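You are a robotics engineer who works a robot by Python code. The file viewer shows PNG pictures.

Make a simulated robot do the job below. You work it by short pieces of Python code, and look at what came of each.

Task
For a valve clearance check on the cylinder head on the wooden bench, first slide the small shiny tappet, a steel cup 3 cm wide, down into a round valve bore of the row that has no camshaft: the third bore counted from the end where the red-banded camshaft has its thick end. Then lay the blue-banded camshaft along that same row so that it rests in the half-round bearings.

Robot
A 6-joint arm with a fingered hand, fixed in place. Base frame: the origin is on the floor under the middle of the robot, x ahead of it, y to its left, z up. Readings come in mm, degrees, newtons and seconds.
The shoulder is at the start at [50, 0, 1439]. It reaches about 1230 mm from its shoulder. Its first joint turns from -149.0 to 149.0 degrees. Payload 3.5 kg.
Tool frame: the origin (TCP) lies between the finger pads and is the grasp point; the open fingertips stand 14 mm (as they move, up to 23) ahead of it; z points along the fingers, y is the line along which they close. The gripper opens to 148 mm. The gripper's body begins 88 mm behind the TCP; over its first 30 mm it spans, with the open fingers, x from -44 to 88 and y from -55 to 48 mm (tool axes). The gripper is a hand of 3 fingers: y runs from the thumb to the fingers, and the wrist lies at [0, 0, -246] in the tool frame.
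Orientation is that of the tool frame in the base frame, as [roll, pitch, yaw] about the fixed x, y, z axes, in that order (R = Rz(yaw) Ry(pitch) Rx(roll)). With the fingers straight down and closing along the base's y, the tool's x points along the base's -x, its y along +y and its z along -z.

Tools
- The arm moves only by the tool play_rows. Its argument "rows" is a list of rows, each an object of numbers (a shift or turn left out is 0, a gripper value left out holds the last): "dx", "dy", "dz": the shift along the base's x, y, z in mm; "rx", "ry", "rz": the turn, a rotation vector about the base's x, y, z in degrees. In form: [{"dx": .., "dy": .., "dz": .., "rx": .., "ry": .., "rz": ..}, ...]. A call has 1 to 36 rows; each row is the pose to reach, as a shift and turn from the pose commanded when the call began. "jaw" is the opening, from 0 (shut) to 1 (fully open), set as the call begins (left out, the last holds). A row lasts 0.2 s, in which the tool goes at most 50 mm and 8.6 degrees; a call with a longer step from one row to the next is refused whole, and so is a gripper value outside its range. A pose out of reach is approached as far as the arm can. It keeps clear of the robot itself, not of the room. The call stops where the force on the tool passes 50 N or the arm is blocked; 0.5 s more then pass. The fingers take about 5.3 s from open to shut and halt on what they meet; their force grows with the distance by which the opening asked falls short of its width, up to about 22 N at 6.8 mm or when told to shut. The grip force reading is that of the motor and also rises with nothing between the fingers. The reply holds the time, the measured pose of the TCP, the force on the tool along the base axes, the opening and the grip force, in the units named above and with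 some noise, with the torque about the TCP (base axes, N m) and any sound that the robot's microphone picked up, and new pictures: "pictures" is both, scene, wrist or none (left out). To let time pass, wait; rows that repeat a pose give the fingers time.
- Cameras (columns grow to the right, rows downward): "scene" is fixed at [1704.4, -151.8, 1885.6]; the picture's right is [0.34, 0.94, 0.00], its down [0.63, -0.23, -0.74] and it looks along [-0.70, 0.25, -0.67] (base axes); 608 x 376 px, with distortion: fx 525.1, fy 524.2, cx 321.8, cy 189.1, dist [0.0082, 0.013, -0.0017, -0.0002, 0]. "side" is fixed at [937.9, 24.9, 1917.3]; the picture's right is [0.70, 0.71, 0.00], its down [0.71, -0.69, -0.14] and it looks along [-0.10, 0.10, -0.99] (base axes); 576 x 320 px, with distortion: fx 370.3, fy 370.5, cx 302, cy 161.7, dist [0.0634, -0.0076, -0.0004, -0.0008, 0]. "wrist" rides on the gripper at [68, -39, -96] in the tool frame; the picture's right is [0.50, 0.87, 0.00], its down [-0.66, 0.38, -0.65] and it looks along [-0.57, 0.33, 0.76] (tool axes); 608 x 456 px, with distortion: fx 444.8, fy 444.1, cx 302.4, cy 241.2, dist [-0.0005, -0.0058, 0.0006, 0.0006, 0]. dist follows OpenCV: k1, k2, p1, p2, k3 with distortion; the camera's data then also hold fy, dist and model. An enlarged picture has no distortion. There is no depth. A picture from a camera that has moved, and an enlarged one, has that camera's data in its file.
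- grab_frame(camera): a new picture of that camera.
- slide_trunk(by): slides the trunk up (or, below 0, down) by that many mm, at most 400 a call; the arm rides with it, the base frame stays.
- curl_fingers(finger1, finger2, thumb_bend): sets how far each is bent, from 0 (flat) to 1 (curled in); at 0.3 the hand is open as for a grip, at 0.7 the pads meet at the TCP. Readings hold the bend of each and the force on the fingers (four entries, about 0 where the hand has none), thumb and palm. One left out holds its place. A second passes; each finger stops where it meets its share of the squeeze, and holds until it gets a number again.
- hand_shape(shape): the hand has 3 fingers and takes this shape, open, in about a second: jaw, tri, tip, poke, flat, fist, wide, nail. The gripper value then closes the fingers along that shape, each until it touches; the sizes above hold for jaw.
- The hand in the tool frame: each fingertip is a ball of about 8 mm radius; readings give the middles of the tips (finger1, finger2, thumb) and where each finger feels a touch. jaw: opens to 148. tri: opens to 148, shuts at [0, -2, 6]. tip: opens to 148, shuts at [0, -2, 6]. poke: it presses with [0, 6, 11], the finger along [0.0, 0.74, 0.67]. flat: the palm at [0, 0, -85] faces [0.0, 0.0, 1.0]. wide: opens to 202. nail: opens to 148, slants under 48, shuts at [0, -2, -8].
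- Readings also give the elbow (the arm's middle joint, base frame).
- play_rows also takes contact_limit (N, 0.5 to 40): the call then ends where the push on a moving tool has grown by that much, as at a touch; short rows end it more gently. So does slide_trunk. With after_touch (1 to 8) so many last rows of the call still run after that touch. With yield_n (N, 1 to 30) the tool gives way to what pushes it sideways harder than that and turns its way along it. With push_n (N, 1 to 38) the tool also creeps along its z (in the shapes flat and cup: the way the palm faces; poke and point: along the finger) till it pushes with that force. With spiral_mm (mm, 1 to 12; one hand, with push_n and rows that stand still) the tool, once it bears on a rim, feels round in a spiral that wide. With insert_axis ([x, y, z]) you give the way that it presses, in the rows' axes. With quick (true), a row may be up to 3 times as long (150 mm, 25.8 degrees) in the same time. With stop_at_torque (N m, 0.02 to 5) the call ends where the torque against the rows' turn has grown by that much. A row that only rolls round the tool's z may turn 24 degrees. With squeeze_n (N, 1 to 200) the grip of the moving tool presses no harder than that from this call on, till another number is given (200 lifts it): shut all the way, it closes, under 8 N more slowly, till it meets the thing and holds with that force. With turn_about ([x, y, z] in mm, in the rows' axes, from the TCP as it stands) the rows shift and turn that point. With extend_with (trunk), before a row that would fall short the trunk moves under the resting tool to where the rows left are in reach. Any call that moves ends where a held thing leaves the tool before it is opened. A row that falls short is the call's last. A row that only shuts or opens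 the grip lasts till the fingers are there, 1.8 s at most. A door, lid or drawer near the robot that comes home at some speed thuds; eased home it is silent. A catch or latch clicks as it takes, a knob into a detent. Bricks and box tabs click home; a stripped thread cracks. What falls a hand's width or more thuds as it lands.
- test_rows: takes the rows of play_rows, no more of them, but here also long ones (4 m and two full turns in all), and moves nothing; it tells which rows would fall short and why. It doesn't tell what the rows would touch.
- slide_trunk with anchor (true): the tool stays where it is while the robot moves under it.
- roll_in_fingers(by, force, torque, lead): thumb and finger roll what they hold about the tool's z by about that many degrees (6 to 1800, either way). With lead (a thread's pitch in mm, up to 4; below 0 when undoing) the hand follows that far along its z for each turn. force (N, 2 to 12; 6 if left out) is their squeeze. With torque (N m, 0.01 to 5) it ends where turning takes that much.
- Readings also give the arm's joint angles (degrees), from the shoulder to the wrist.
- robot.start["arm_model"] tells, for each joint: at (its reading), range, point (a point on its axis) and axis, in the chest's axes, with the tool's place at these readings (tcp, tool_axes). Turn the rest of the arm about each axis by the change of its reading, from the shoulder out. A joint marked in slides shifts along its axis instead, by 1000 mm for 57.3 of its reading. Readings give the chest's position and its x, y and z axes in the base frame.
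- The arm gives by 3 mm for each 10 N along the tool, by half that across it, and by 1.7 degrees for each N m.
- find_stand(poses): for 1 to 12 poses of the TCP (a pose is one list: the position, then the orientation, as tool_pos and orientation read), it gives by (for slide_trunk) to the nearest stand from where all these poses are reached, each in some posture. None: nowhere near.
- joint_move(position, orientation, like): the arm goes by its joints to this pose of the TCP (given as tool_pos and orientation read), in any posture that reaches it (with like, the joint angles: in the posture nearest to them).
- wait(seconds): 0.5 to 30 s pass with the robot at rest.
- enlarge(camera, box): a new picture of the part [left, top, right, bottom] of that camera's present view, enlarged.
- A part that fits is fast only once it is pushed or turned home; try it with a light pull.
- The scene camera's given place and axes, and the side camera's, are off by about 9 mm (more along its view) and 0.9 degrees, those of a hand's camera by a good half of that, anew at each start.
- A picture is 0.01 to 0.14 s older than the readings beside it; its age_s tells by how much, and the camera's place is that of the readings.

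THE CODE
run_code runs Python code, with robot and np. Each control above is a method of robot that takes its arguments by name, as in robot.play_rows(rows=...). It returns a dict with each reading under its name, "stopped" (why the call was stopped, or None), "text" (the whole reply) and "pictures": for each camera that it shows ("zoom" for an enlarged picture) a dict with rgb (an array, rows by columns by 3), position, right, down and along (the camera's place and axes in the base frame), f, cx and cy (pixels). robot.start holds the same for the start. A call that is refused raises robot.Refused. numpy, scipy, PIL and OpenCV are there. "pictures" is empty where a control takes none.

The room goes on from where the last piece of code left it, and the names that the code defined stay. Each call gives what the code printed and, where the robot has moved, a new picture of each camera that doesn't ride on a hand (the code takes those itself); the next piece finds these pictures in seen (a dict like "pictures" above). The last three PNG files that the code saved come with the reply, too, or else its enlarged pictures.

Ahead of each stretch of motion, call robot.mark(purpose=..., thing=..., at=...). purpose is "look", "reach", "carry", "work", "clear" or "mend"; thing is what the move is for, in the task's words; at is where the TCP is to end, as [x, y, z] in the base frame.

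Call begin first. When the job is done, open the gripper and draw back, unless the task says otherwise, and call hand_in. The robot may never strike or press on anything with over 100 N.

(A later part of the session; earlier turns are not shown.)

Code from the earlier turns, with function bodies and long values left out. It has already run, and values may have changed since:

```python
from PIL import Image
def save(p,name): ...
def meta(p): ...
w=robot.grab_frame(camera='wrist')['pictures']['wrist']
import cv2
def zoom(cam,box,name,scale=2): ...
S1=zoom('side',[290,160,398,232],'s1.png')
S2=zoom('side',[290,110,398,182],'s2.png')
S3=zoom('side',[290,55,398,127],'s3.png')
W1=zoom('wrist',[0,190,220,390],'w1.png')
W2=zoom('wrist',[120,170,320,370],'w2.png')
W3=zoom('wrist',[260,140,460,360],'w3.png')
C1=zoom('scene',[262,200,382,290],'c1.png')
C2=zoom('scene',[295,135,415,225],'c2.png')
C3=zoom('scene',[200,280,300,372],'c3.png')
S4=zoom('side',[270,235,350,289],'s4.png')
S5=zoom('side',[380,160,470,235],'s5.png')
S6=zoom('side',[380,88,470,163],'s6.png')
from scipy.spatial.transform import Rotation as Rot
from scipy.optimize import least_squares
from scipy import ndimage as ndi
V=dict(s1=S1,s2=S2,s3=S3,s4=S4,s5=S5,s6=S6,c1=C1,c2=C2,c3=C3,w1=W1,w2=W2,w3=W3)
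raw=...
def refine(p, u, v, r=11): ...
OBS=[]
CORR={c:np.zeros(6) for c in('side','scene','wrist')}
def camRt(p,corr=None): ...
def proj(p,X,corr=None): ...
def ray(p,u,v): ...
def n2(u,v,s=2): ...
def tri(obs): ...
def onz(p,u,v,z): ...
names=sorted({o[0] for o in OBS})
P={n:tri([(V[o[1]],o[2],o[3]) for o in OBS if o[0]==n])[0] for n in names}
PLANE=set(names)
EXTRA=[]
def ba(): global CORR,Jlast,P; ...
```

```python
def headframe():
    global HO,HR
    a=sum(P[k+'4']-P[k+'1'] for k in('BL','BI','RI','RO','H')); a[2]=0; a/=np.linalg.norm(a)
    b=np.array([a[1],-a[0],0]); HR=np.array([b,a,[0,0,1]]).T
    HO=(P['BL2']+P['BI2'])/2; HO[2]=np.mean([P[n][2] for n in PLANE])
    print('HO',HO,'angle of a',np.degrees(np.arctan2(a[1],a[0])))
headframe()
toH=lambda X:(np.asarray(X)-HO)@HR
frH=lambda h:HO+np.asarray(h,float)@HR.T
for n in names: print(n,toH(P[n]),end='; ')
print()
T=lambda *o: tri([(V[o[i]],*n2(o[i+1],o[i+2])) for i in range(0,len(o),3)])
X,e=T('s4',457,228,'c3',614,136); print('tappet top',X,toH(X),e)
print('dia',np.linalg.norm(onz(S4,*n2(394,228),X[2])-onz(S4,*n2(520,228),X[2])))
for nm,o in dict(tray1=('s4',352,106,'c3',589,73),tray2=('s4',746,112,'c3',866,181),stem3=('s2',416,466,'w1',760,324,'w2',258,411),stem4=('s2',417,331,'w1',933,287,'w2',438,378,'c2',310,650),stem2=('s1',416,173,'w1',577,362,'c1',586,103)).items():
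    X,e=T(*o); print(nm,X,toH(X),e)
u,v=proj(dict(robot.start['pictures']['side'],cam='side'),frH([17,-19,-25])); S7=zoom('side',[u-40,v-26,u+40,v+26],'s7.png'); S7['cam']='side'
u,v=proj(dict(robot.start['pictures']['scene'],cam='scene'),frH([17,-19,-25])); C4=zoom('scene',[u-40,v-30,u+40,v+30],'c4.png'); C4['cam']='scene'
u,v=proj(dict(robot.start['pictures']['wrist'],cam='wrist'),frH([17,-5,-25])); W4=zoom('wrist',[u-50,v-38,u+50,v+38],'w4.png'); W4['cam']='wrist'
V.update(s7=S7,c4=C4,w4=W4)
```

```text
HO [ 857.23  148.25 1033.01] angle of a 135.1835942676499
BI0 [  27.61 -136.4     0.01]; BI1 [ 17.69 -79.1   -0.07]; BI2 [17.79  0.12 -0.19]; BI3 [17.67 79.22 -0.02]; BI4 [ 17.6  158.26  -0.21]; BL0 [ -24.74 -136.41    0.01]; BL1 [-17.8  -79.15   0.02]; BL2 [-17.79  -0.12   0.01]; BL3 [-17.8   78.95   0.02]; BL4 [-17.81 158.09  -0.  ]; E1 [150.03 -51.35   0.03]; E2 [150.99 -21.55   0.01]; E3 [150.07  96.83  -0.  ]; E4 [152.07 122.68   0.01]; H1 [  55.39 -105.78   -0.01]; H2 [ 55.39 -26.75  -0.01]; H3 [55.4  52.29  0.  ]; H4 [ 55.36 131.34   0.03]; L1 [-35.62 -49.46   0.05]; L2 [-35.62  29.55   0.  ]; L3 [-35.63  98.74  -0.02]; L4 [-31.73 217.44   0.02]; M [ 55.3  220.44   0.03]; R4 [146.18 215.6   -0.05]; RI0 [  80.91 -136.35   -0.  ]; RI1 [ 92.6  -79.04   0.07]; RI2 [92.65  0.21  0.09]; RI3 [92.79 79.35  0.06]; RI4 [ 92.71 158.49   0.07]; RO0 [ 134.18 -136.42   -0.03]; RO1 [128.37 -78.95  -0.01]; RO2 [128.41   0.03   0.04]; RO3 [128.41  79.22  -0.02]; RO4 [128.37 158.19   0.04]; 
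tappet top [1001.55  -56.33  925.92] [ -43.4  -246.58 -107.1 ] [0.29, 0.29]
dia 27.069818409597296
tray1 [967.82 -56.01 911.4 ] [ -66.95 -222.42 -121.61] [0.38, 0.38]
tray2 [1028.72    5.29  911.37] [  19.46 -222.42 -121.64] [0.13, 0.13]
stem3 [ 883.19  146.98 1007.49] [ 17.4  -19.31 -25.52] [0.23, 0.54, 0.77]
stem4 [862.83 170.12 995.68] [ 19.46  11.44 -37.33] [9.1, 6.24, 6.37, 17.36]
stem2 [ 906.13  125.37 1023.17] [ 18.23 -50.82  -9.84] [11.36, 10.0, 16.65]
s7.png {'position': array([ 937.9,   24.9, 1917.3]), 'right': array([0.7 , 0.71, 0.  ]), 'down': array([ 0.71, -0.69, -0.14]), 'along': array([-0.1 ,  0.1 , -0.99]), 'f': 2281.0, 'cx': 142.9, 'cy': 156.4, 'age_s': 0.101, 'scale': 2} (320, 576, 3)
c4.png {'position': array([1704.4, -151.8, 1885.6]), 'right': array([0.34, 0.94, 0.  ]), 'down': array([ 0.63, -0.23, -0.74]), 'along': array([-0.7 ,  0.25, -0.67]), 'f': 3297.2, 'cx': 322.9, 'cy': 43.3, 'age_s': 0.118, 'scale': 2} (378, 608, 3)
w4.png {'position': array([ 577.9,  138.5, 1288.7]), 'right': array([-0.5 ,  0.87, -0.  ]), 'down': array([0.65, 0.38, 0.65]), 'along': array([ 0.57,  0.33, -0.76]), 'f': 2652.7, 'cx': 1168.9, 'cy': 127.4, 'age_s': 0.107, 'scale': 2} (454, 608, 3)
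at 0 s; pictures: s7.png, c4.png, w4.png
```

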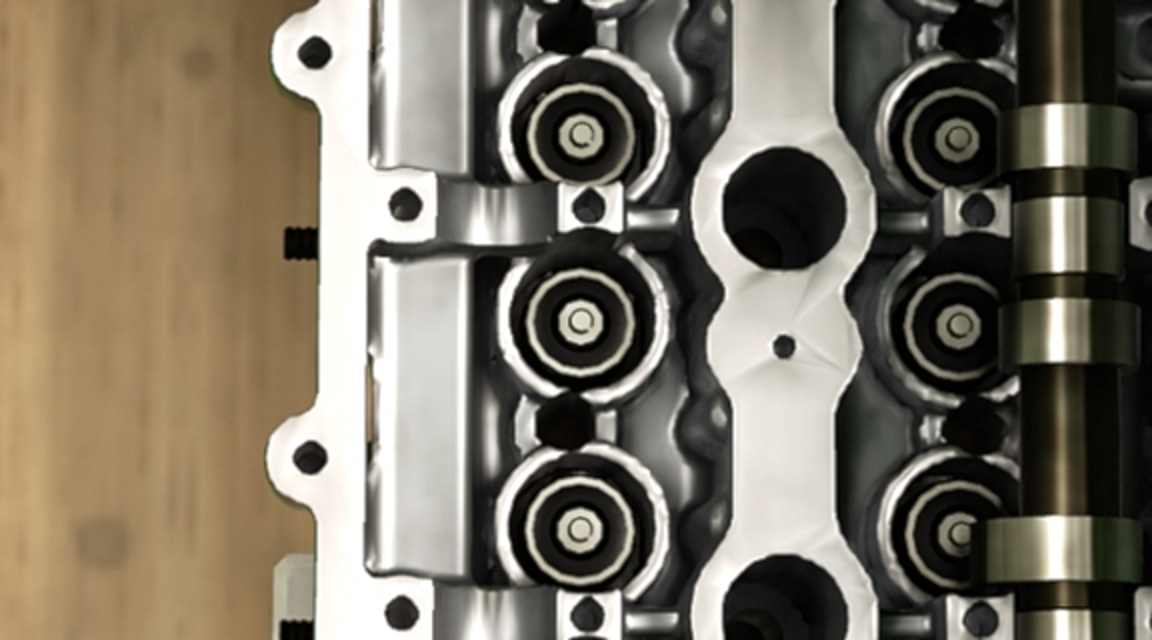

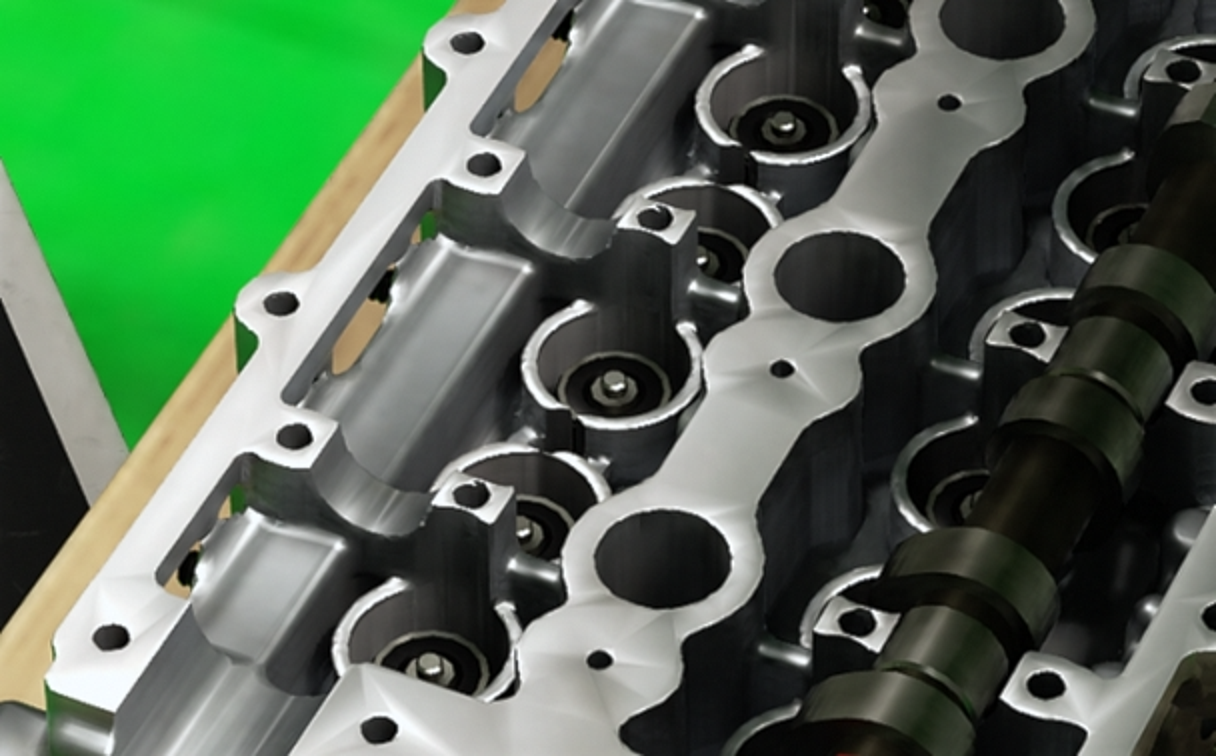

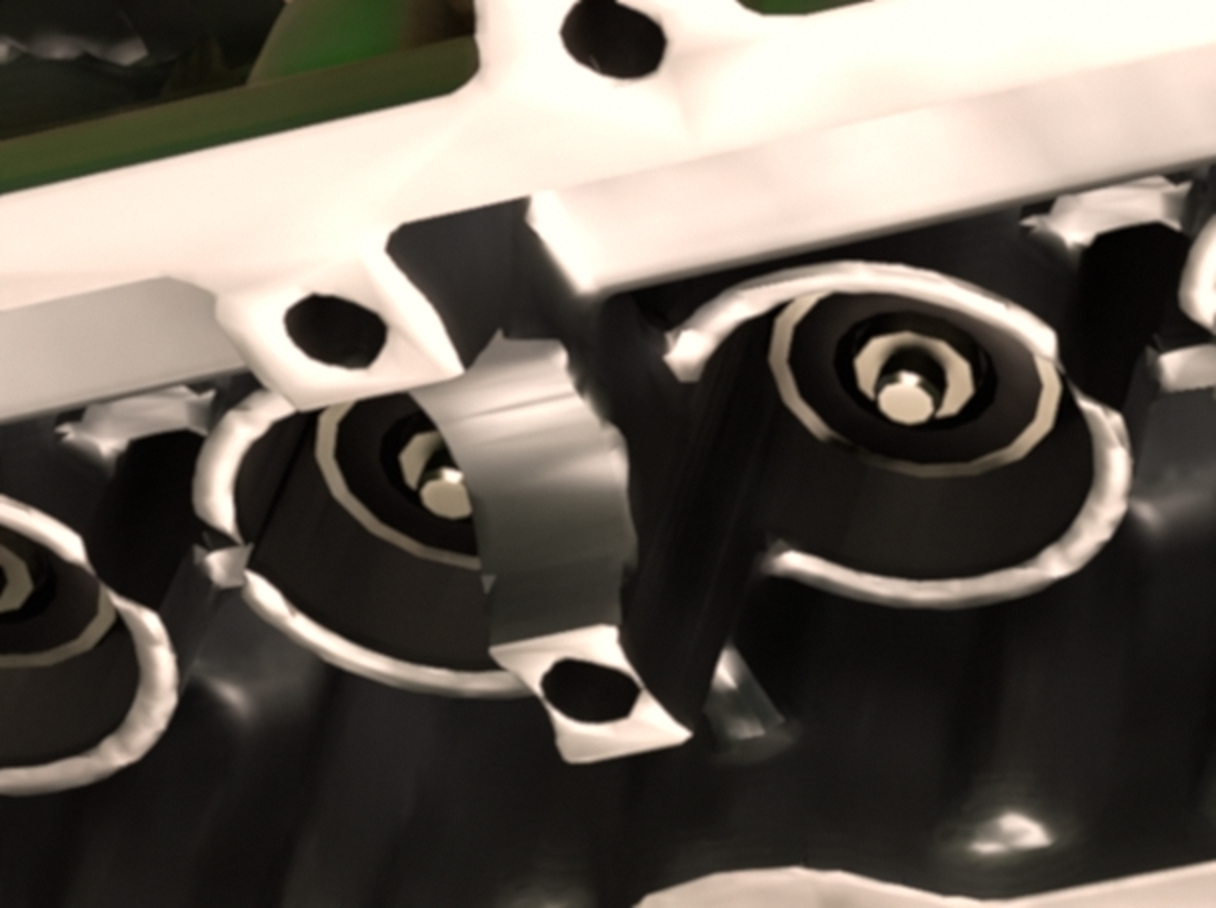

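```python
X,e=T('s7',582,320,'c4',615,382,'w4',447,497); print('stem3',X,toH(X),e)
X,e=T('s7',582,133,'w4',906,402); print('stem4',X,toH(X),e)
def circ(c,r,n=90):
    t=np.linspace(0,2*np.pi,n); return np.asarray(c)+np.stack([r*np.cos(t),r*np.sin(t),0*t],1)
def fitcirc(obs,x0):
    def res(x):
        return np.array([np.linalg.norm(toH(onz(V[v],*n2(u,w),HO[2]+x[2]))[:2]-x[:2])-x[3] for v,u,w in obs])
    s=least_squares(res,x0); return s.x,s.fun
# inner rim edge
obs=[('s7',512,320),('s7',653,320),('s7',610,385),('s7',530,368),('s7',528,275),('s7',636,273),
('c4',537,366),('c4',690,366),('c4',615,420),('c4',560,322),('c4',670,402),('w4',233,495),('w4',300,615),('w4',400,660),('w4',480,671),('w4',260,435)]
print(fitcirc(obs,[17,-19,-20,14]))
obs=[('s7',497,320),('s7',669,320),('s7',620,396),('s7',520,379),
('c4',521,366),('c4',704,366),('c4',615,431),('c4',555,313),('w4',194,495),('w4',290,633),('w4',400,684),('w4',480,697),('w4',230,408)]
print(fitcirc(obs,[17,-19,-20,17]))
obs=[('s7',527,320),('s7',635,320),('s7',581,267),('s7',581,376),('c4',558,392),('c4',671,392),('c4',615,352),('w4',316,440),('w4',400,548),('w4',470,568)]
print('retainer',fitcirc(obs,[17,-19,-28,10]))
for nm,(u,v) in dict(ridge=(709,345),ridge2=(730,450),ridge3=(693,205),post1=(560,230),post2=(624,231),post3=(624,184),post0=(590,228),bearL=(437,205),bearR=(558,205),wall=(368,400),wallout=(317,380)).items():
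    print(nm,toH(onz(S7,*n2(u,v),HO[2])))
X,e=T('s7',470,262,'c4',531,264); print('shelf',toH(X),e)
def overlay(p,polys,name,scale=2):
    im=cv2.resize(p['rgb'],None,fx=scale,fy=scale,interpolation=cv2.INTER_CUBIC).copy()
    cols=[(255,0,0),(0,255,0),(0,160,255),(255,255,0),(255,0,255),(0,255,255)]
    for i,pl in enumerate(polys):
        uv=(proj(p,np.atleast_2d(pl))+.5)*scale-.5
        if len(uv)==1: cv2.drawMarker(im,tuple(int(round(a)) for a in uv[0]),cols[i%6],cv2.MARKER_CROSS,14,1)
        else: cv2.polylines(im,[np.round(uv*16).astype(np.int32)],False,cols[i%6],1,cv2.LINE_AA,4)
    Image.fromarray(im).save(name)
def toolRt(r): return Rot.from_euler('xyz',r['orientation'],degrees=True).as_matrix(),np.array(r['tool_pos'])
R0,t0=toolRt(robot.start)
tips=np.array(robot.start['fingertips'])@R0.T+t0
SIDE=dict(robot.start['pictures']['side'],cam='side'); SCENE=dict(robot.start['pictures']['scene'],cam='scene')
def ball(p,X,r):
    R,t=camRt(p); d=X-t; d/=np.linalg.norm(d); e1=np.cross(d,[0.3,0.5,0.8]); e1/=np.linalg.norm(e1); e2=np.cross(d,e1)
    a=np.linspace(0,2*np.pi,50); return X+r*(np.outer(np.cos(a),e1)+np.outer(np.sin(a),e2))
C5=zoom('scene',[245,20,345,120],'c5.png'); C5['cam']='scene'; overlay(C5,[ball(C5,x,8) for x in tips],'c5.png')
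S8=zoom('side',[200,10,320,100],'s8.png'); S8['cam']='side'; overlay(S8,[ball(S8,x,8) for x in tips],'s8.png')
W0=dict(w,cam='wrist'); overlay(W0,[ball(W0,x,8) for x in tips],'w0.png')
```

```text
stem3 [ 883.49  147.71 1007.53] [ 18.13 -19.01 -25.49] [0.27, 0.2, 0.19]
stem4 [ 856.47  174.17 1008.06] [ 17.85  18.81 -24.96] [0.01, 0.01]
(array([ 17.9 , -19.28, -20.96,  14.27]), array([-0.33, -0.4 , -0.22, -0.04, -0.35, -0.18, -0.07,  0.17,  0.39,  0.86,  0.32, -0.15,  0.09, -0.12,  0.05, -0.02]))
(array([ 17.83, -19.02, -21.16,  17.23]), array([-0.39, -0.12, -0.14,  0.05,  0.02, -0.2 ,  0.37,  0.37, -0.05, -0.22,  0.03,  0.26,  0.02]))
retainer (array([ 18.05, -18.81, -28.47,  10.76]), array([ 0.03, -0.06,  0.36,  0.01, -0.08, -0.2 , -0.22, -0.01,  0.12,  0.04]))
ridge [ 41.02 -26.86   0.  ]
ridge2 [ 45.05 -47.13   0.  ]
ridge3 [37.92  0.41  0.  ]
post1 [12.24 -4.79  0.  ]
post2 [24.6  -4.83  0.  ]
post3 [24.58  4.37  0.  ]
post0 [18.03 -4.33  0.  ]
bearL [-11.57  -0.17   0.  ]
bearR [11.83  0.1   0.  ]
wall [-24.51 -38.32   0.  ]
wallout [-34.37 -34.56   0.  ]
shelf [ -4.29  -9.06 -12.81] [0.46, 0.46]
c5.png {'position': array([1704.4, -151.8, 1885.6]), 'right': array([0.34, 0.94, 0.  ]), 'down': array([ 0.63, -0.23, -0.74]), 'along': array([-0.7 ,  0.25, -0.67]), 'f': 1986.6, 'cx': 405.3, 'cy': 639.1, 'age_s': 0.118, 'scale': 2} (378, 608, 3)
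s8.png {'position': array([ 937.9,   24.9, 1917.3]), 'right': array([0.7 , 0.71, 0.  ]), 'down': array([ 0.71, -0.69, -0.14]), 'along': array([-0.1 ,  0.1 , -0.99]), 'f': 1335.0, 'cx': 438.0, 'cy': 540.7, 'age_s': 0.101, 'scale': 2} (320, 576, 3)
at 0 s; pictures: c5.png, s8.png, w0.png
```

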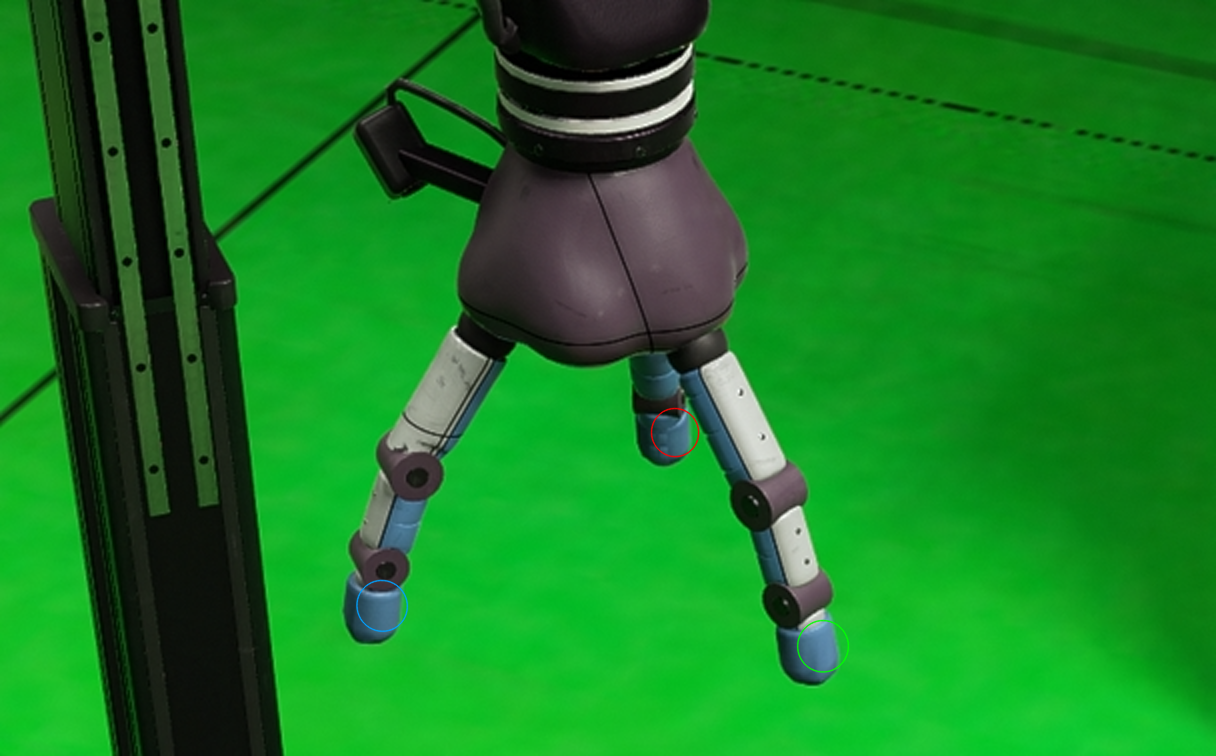

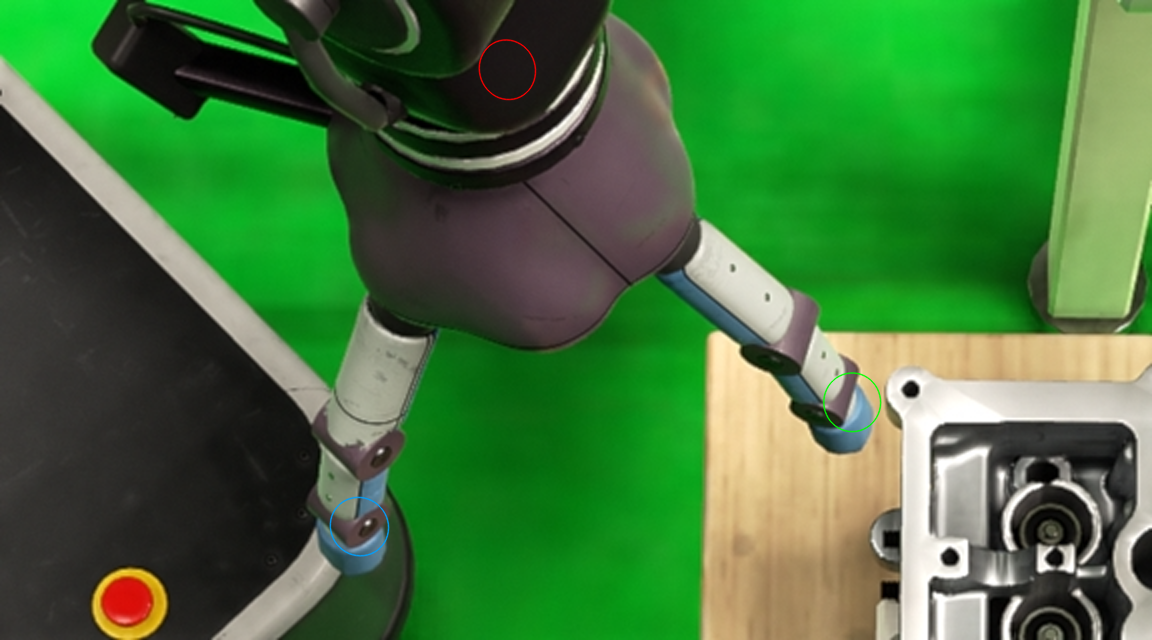

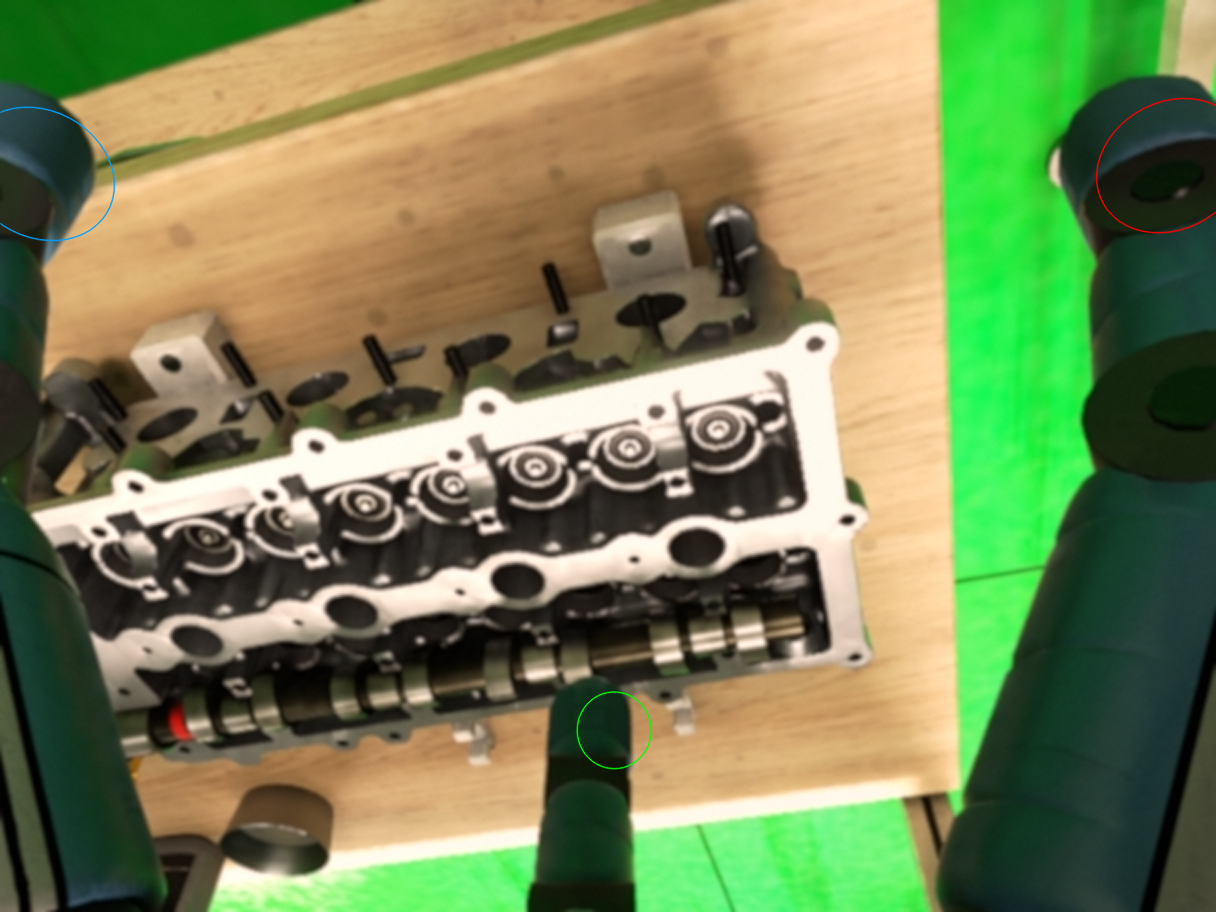

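```python
V.update(c5=C5,s8=S8,w0=W0)
EXTRA[:]=[('c5',tips[2],*n2(371,617),1.3),('c5',tips[1],*n2(810,659),1.3),('c5',tips[0],*n2(663,440),1.3),
('s8',tips[2],*n2(354,545),1.8),('s8',tips[1],*n2(841,424),1.8),('w0',tips[1],*n2(590,715),2),('w0',tips[2],*n2(18,152),6),('w0',tips[0],*n2(1139,146),6)]
ba(); headframe()
def zoomat(cam,X,hw,name,scale=2,base=None):
    p=base or {'side':SIDE,'scene':SCENE}[cam]
    u,v=proj(p,X); h,wd=p['rgb'].shape[:2]; hh=hw*h/wd
    u=np.clip(u,hw,wd-hw); v=np.clip(v,hh,h-hh)
    q=robot.enlarge(camera=cam,box=[float(u-hw),float(v-hh),float(u+hw),float(v+hh)])['pictures']['zoom']; q['cam']=cam; V[name]=q
    Image.fromarray(cv2.resize(q['rgb'],None,fx=scale,fy=scale,interpolation=cv2.INTER_CUBIC)).save(name+'.png')
    return q
TAP,e=T('s4',457,228,'c3',614,136); print(TAP,toH(TAP),e)
q=zoomat('scene',TAP-[0,0,12],25,'c6')
def gam(p,name,g=0.5,scale=2):
    Image.fromarray(cv2.resize((255*(p['rgb']/255.)**g).astype(np.uint8),None,fx=scale,fy=scale,interpolation=cv2.INTER_CUBIC)).save(name)
gam(q,'c6.png')
zoomat('scene',tips[1]+[0,0,10],25,'c7')
C8=zoom('scene',[370,222,480,335],'c8.png'); C8['cam']='scene'; V['c8']=C8
```

```text
side [-0.81 -3.76 10.56  0.02 -0.37 -0.3 ] sd [2.57 2.27 2.95 0.15 0.17 0.17]
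scene [ 7.53  2.68 -0.88 -0.09  0.34  0.33] sd [3.41 1.62 4.94 0.06 0.14 0.13]
wrist [  4.91   3.48 -11.22  -0.1   -0.41  -0.03] sd [0.65 0.62 0.72 0.07 0.13 0.13]
pt sd [0.94 0.76 0.9 ]
{'s1': 0.12, 's2': 0.2, 'w1': 0.13, 'c1': 0.15, 'c2': 0.13, 'w2': 0.16, 's3': 0.14, 'w3': 0.19}
HO [ 856.11  152.8  1035.56] angle of a 135.17747224008505
[1000.53  -51.9   928.38] [ -43.39 -246.73 -107.19] [0.28, 0.28]
c8.png {'position': array([1704.4, -151.8, 1885.6]), 'right': array([0.34, 0.94, 0.  ]), 'down': array([ 0.63, -0.23, -0.74]), 'along': array([-0.7 ,  0.25, -0.67]), 'f': 1750.3, 'cx': -40.0, 'cy': -110.2, 'age_s': 0.118, 'scale': 2} (378, 608, 3)
at 0 s; pictures: c6.png, c7.png, c8.png
```

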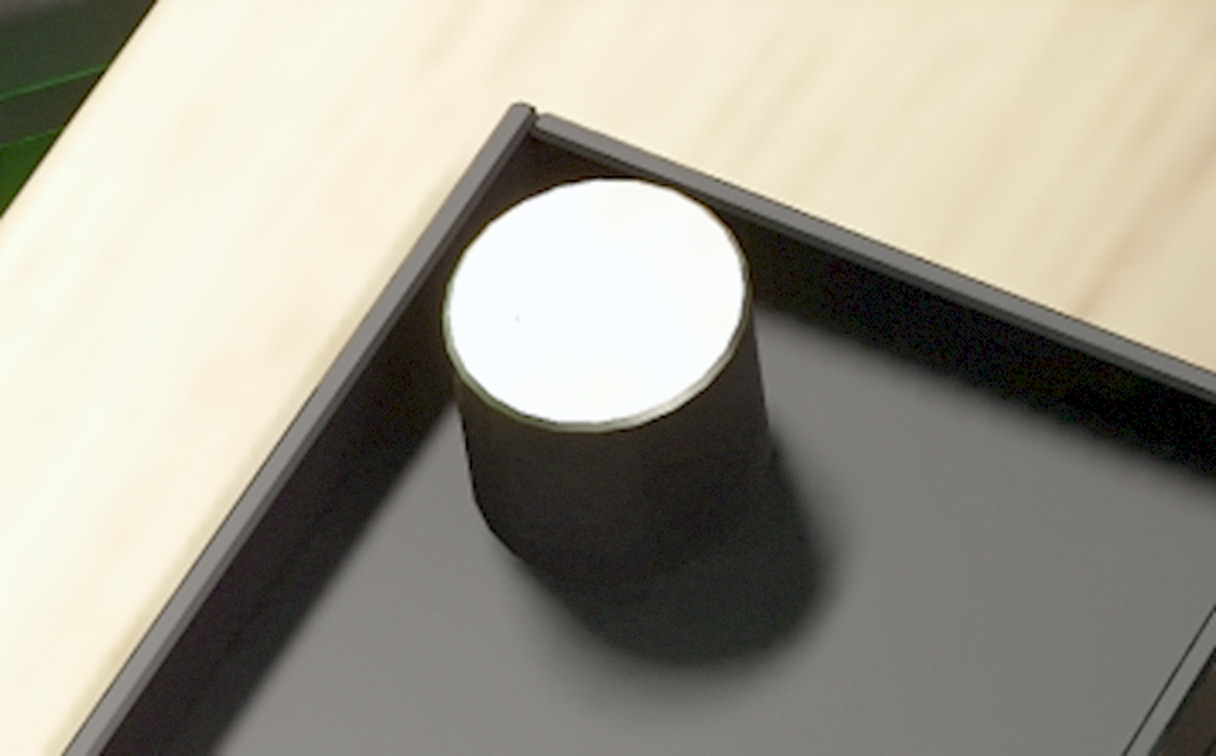

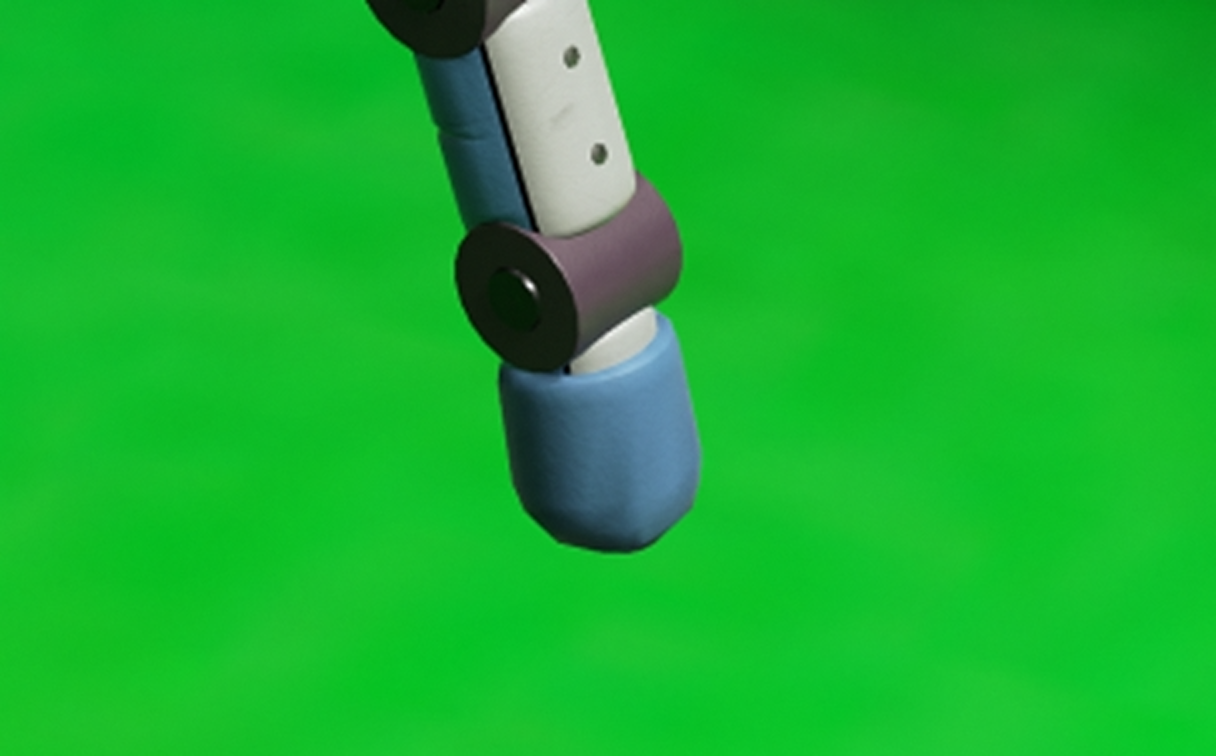

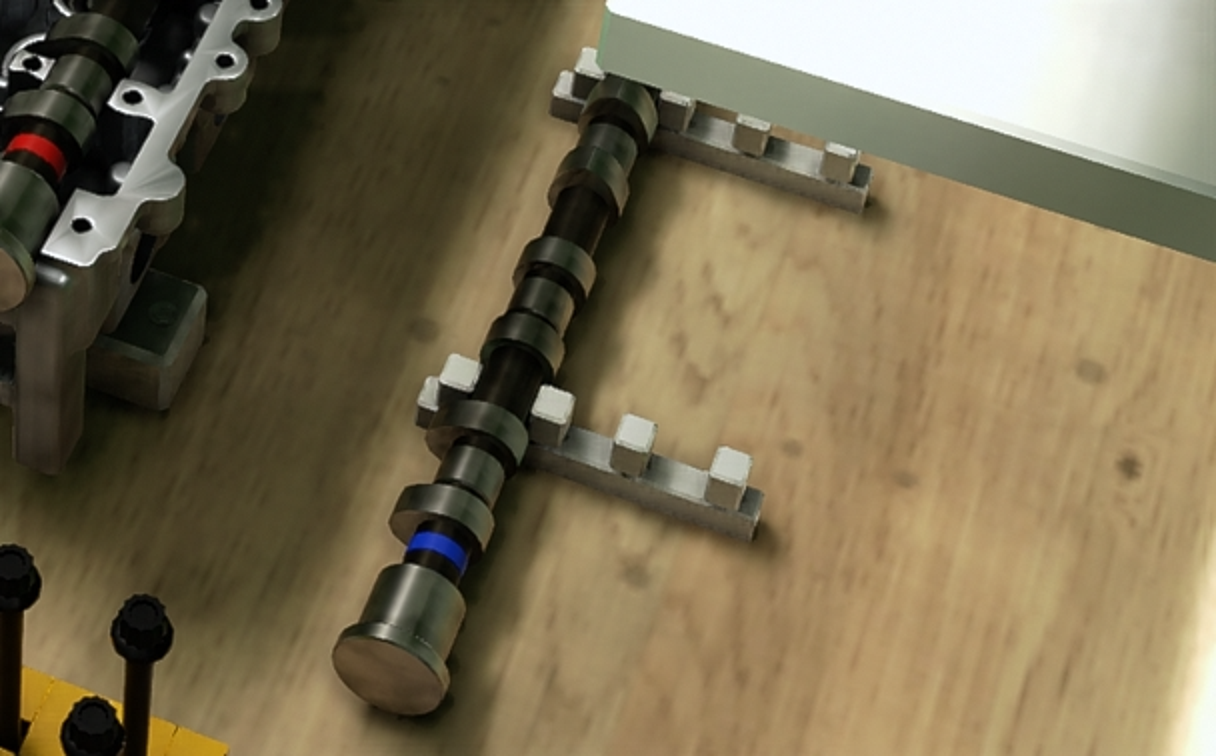

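```python
th=toH(TAP)
print(fitcirc([('c6',443,320),('c6',750,285),('c6',590,432),('c6',612,176),('c6',485,400),('c6',705,385),('s4',393,228),('s4',521,228),('s4',457,294)],[th[0],th[1],th[2],13.5]))
overlay(V['c6'],[circ(TAP,13.6),circ(TAP-[0,0,23],13.6),circ(TAP-[0,0,25],13.6)],'c6.png')
im=np.array(Image.open('c6.png')); Image.fromarray((255*(im/255.)**.5).astype(np.uint8)).save('c6.png')
t,d=ray(C8,*n2(606,8))
for s in range(500,900,50):
    X=t+d*s; print(s,X,toH(X),proj(SIDE,X),proj(SIDE,X+HR[:,1]*200))
S9=zoom('side',[440,0,576,320],'s9.png'); S9['cam']='side'; V['s9']=S9
for nm,o in dict(p1=('s5',461,192,'c8',459,371),p2=('s5',568,193,'c8',553,403),p3=('s5',661,195,'c8',636,431),p4=('s5',767,196,'c8',732,464),q4=('s6',748,307,'c8',842,148)).items():
    X,e=T(*o); print(nm,X,toH(X),e)
X,e=T('s5',520,594,'c8',389,677); print('blue end',X,toH(X),e)
X,e=T('s1',775,574,'c1',675,523); print('red end',X,toH(X),e)
Image.fromarray(cv2.resize(SCENE['rgb'],None,fx=2,fy=2,interpolation=cv2.INTER_CUBIC)).save('sc.png')
```

```text
(array([ -43.29, -246.73, -107.73,   13.9 ]), array([ 0.1 , -0.13,  0.19,  0.22,  0.09, -0.04, -0.27, -0.  , -0.16]))
500 [1422.57   62.07 1531.06] [ 334.96 -465.74  495.5 ] [764.85 636.7 ] [716.04 361.16]
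550 [1393.9    82.84 1495.74] [ 329.47 -430.77  460.18] [701.41 544.04] [663.95 308.72]
600 [1365.24  103.6  1460.43] [ 323.99 -395.8   424.87] [651.31 471.35] [622.73 267.11]
650 [1336.57  124.36 1425.11] [ 318.51 -360.83  389.55] [611.32 413.41] [589.38 233.26]
700 [1307.9   145.12 1389.8 ] [ 313.03 -325.87  354.24] [578.86 366.32] [561.82 205.13]
750 [1279.23  165.88 1354.48] [ 307.54 -290.9   318.92] [552.06 327.32] [538.67 181.35]
800 [1250.56  186.64 1319.17] [ 302.06 -255.93  283.61] [529.57 294.46] [518.91 160.95]
850 [1221.9   207.4  1283.85] [ 296.58 -220.96  248.29] [510.42 266.36] [501.85 143.22]
s9.png {'position': array([ 937.9,   24.9, 1917.3]), 'right': array([0.7 , 0.71, 0.  ]), 'down': array([ 0.71, -0.69, -0.14]), 'along': array([-0.1 ,  0.1 , -0.99]), 'f': 377.4, 'cx': 279.0, 'cy': 161.5, 'age_s': 0.101, 'scale': 2} (320, 576, 3)
p1 [1070.7   285.35  930.95] [ 245.28  -58.77 -104.61] [0.25, 0.25]
p2 [1093.83  308.91  930.85] [ 278.3   -58.57 -104.71] [0.06, 0.06]
p3 [1114.12  329.11  931.2 ] [ 306.93  -58.72 -104.36] [0.2, 0.2]
p4 [1137.04  352.45  930.96] [ 339.64  -58.52 -104.6 ] [0.35, 0.35]
q4 [1024.95  464.6   927.4 ] [ 340.18  100.04 -108.16] [0.92, 0.92]
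blue end [1168.6   211.52  925.11] [ 261.93 -180.26 -110.46] [0.23, 0.23]
red end [1052.1   113.91 1034.85] [ 110.58 -166.43   -0.71] [0.35, 0.35]
at 0 s; pictures: c6.png, s9.png, sc.png
```

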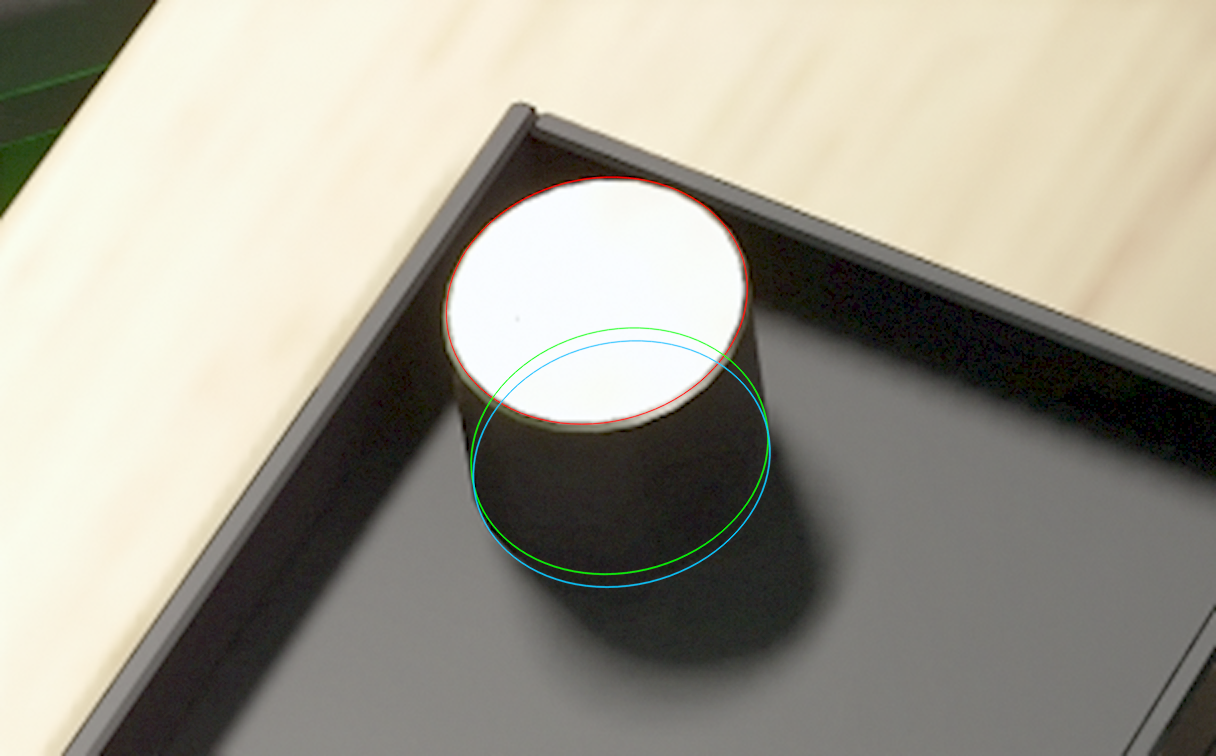

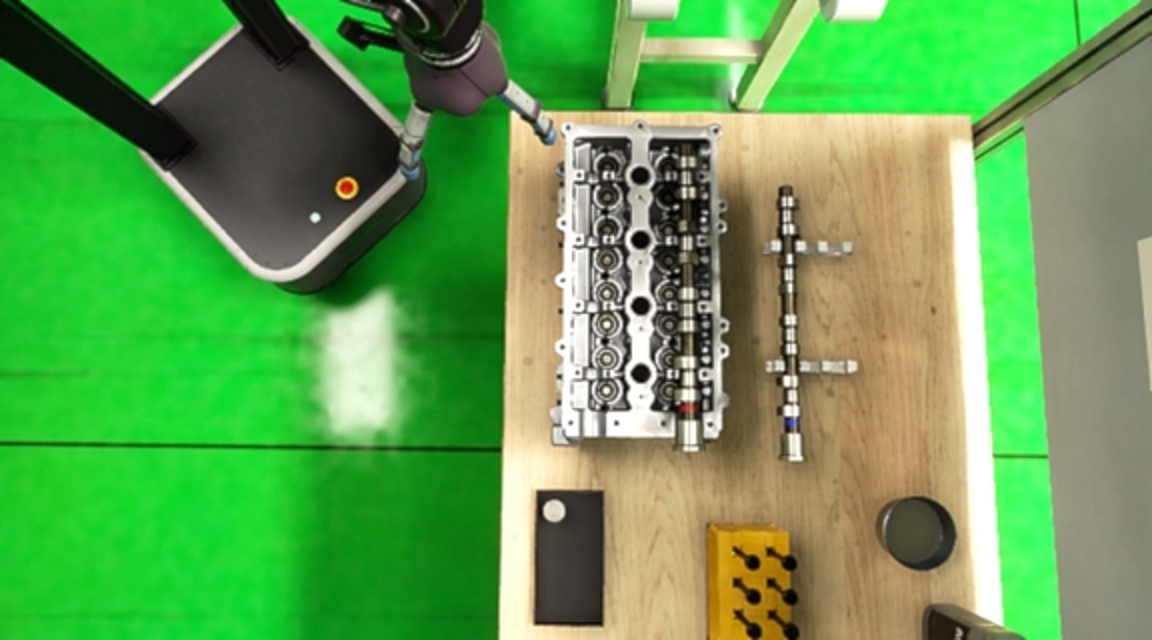

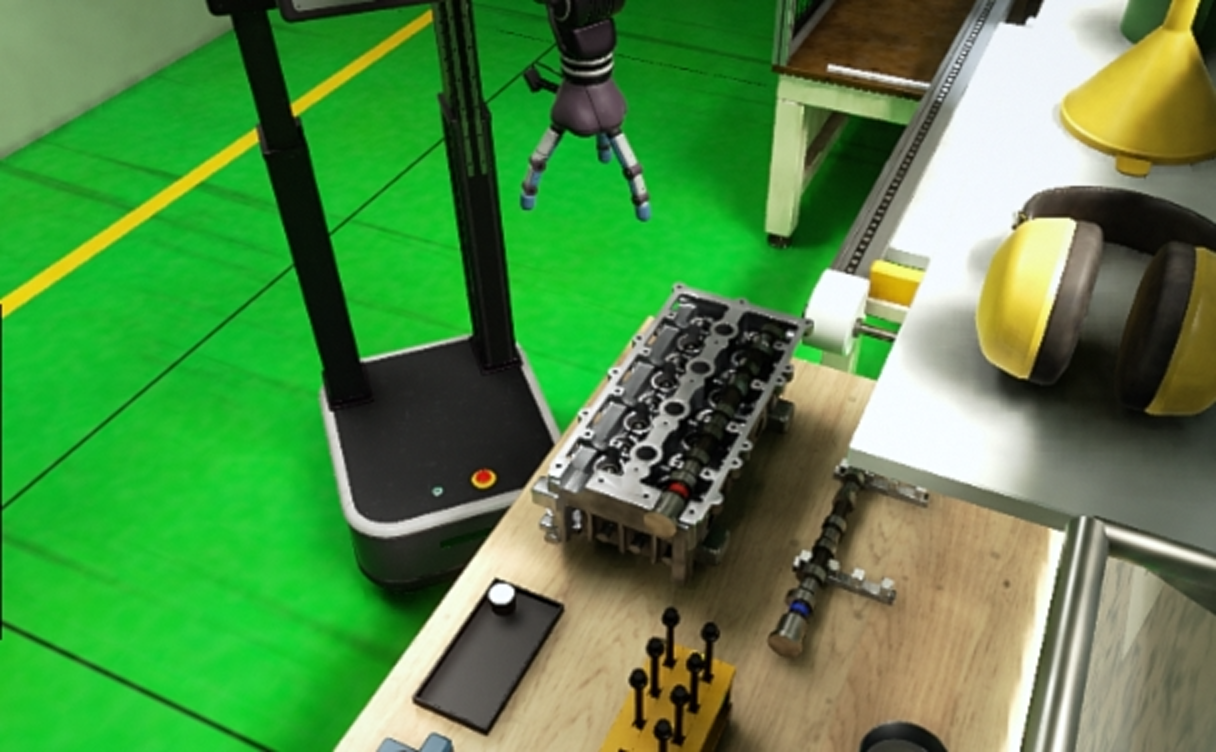

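```python
t1,d1=ray(S9,*n2(1025,120)); _,d2=ray(S9,*n2(1060,630)); nrm=np.cross(d1,d2)
t,d=ray(C8,*n2(606,8)); s=(t1-t)@nrm/(d@nrm); print('shelf corner',t+d*s,toH(t+d*s))
X,e=T('s7',468,166,'w4',592,292); print('ledge',toH(X),e)
def Rtool(yaw): return Rot.from_euler('z',yaw,degrees=True).as_matrix()@np.diag([-1.,1,-1])
def eul(R): return [float(a) for a in Rot.from_matrix(R).as_euler('xyz',degrees=True)]
r=robot.test_rows(rows=[dict(dx=250,dy=-170,dz=-70,rz=60),dict(dx=354,dy=-229,dz=-190,rz=67.2),dict(dx=354,dy=-229,dz=-255,rz=67.2)]); print(r['text'])
for ph in (0,10,14,18):
    R=Rot.from_rotvec(-HR[:,1]*np.radians(ph)).as_matrix()@Rtool(-44.8)
    print(ph,R[:,2],robot.find_stand(poses=[[float(a) for a in frH([262,-14,-102])]+eul(R)])['text'])
zb=HO[2]-110.5
for v,pts in dict(s5=[(457,582),(584,582),(469,525),(570,525),(484,462),(546,462),(449,384),(559,384),(481,322),(548,322),(447,260),(556,260),(463,125),(552,125),(471,65),(541,65),(505,40),(505,88),(508,105),(508,145),(520,572),(518,481)],s6=[(457,75),(518,75),(487,52),(446,120),(550,120),(453,365),(540,365),(457,482),(544,482),(469,550),(532,550),(461,620),(548,620),(500,598)]).items():
    for p_ in pts: print(v,p_,toH(onz(V[v],*n2(*p_),zb)))
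for v,pts in dict(s1=[(702,562),(848,562),(775,549),(775,441),(700,330),(824,330),(772,229),(772,286)],s2=[(720,472),(820,472),(720,332),(818,332),(768,374),(768,430),(768,449),(768,495),(768,309),(768,355)]).items():
    for p_ in pts: print(v,p_,toH(onz(V[v],*n2(*p_),HO[2])))
```

```text
shelf corner [1286.21  160.83 1363.08] [ 308.88 -299.41  327.52]
ledge [ -5.75   9.42 -13.57] [0.73, 0.73]
would fall short: row 1, 2, 3 (row 1: the arm can't take that pose from this posture; short by 300.0 mm and 57.0 degrees; no clear posture reaches the last pose from here; with extend_with the robot looks for a place from which the rows are in reach)
fingertips at the last pose, as now bent (base frame): [[935.0, -101.0, 932.0], [990.0, 30.0, 932.0], [1075.0, -83.0, 932.0]]
0 [ 0.  0. -1.] by: None
10 [ 0.12  0.12 -0.98] by: None
14 [ 0.17  0.17 -0.97] by: None
18 [ 0.22  0.22 -0.95] by: None
s5 (457, 582) [ 242.72 -177.03 -110.5 ]
s5 (584, 582) [ 281.27 -176.53 -110.5 ]
s5 (469, 525) [ 246.83 -159.86 -110.5 ]
s5 (570, 525) [ 277.57 -159.46 -110.5 ]
s5 (484, 462) [ 251.94 -140.77 -110.5 ]
s5 (546, 462) [ 270.86 -140.53 -110.5 ]
s5 (449, 384) [ 241.9  -117.21 -110.5 ]
s5 (559, 384) [ 275.57 -116.78 -110.5 ]
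s5 (481, 322) [ 252.23  -98.13 -110.5 ]
s5 (548, 322) [ 272.8   -97.87 -110.5 ]
s5 (447, 260) [ 242.3  -79.2 -110.5]
s5 (556, 260) [ 275.85  -78.78 -110.5 ]
s5 (463, 125) [ 248.38  -37.29 -110.5 ]
s5 (552, 125) [ 275.94  -36.95 -110.5 ]
s5 (471, 65) [ 251.38  -18.5  -110.5 ]
s5 (541, 65) [ 273.11  -18.24 -110.5 ]
s5 (505, 40) [ 262.17  -10.53 -110.5 ]
s5 (505, 88) [ 261.73  -25.58 -110.5 ]
s5 (508, 105) [ 262.5   -30.88 -110.5 ]
s5 (508, 145) [ 262.13  -43.35 -110.5 ]
s5 (520, 572) [ 261.93 -173.78 -110.5 ]
s5 (518, 481) [ 262.14 -146.39 -110.5 ]
s6 (457, 75) [ 252.21  176.03 -110.5 ]
s6 (518, 75) [ 271.66  176.24 -110.5 ]
s6 (487, 52) [ 261.99  183.74 -110.5 ]
s6 (446, 120) [ 248.31  161.14 -110.5 ]
s6 (550, 120) [ 281.4  161.5 -110.5]
s6 (453, 365) [ 248.37   81.35 -110.5 ]
s6 (540, 365) [ 275.76   81.66 -110.5 ]
s6 (457, 482) [ 248.61   43.85 -110.5 ]
s6 (544, 482) [ 275.85   44.18 -110.5 ]
s6 (469, 550) [ 251.77   22.28 -110.5 ]
s6 (532, 550) [ 271.44   22.51 -110.5 ]
s6 (461, 620) [ 248.66    0.12 -110.5 ]
s6 (548, 620) [ 275.74    0.45 -110.5 ]
s6 (500, 598) [ 261.01    7.21 -110.5 ]
s1 (702, 562) [  91.21 -163.76    0.  ]
s1 (848, 562) [ 129.17 -163.26    0.  ]
s1 (775, 549) [ 110.23 -160.17    0.  ]
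s1 (775, 441) [ 110.54 -132.26    0.  ]
s1 (700, 330) [  91.16 -103.57    0.  ]
s1 (824, 330) [ 123.72 -103.16    0.  ]
s1 (772, 229) [110.35 -76.76   0.  ]
s1 (772, 286) [110.19 -91.78   0.  ]
s2 (720, 472) [ 97.2  -23.34   0.  ]
s2 (820, 472) [123.85 -23.01   0.  ]
s2 (720, 332) [97.53 14.59  0.  ]
s2 (818, 332) [123.8  14.9   0. ]
s2 (768, 374) [110.28   3.32   0.  ]
s2 (768, 430) [110.12 -11.85   0.  ]
s2 (768, 449) [110.06 -16.98   0.  ]
s2 (768, 495) [109.93 -29.37  -0.  ]
s2 (768, 309) [110.47  21.01   0.  ]
s2 (768, 355) [110.33   8.48   0.  ]
at 0 s; pictures: scene, side
```

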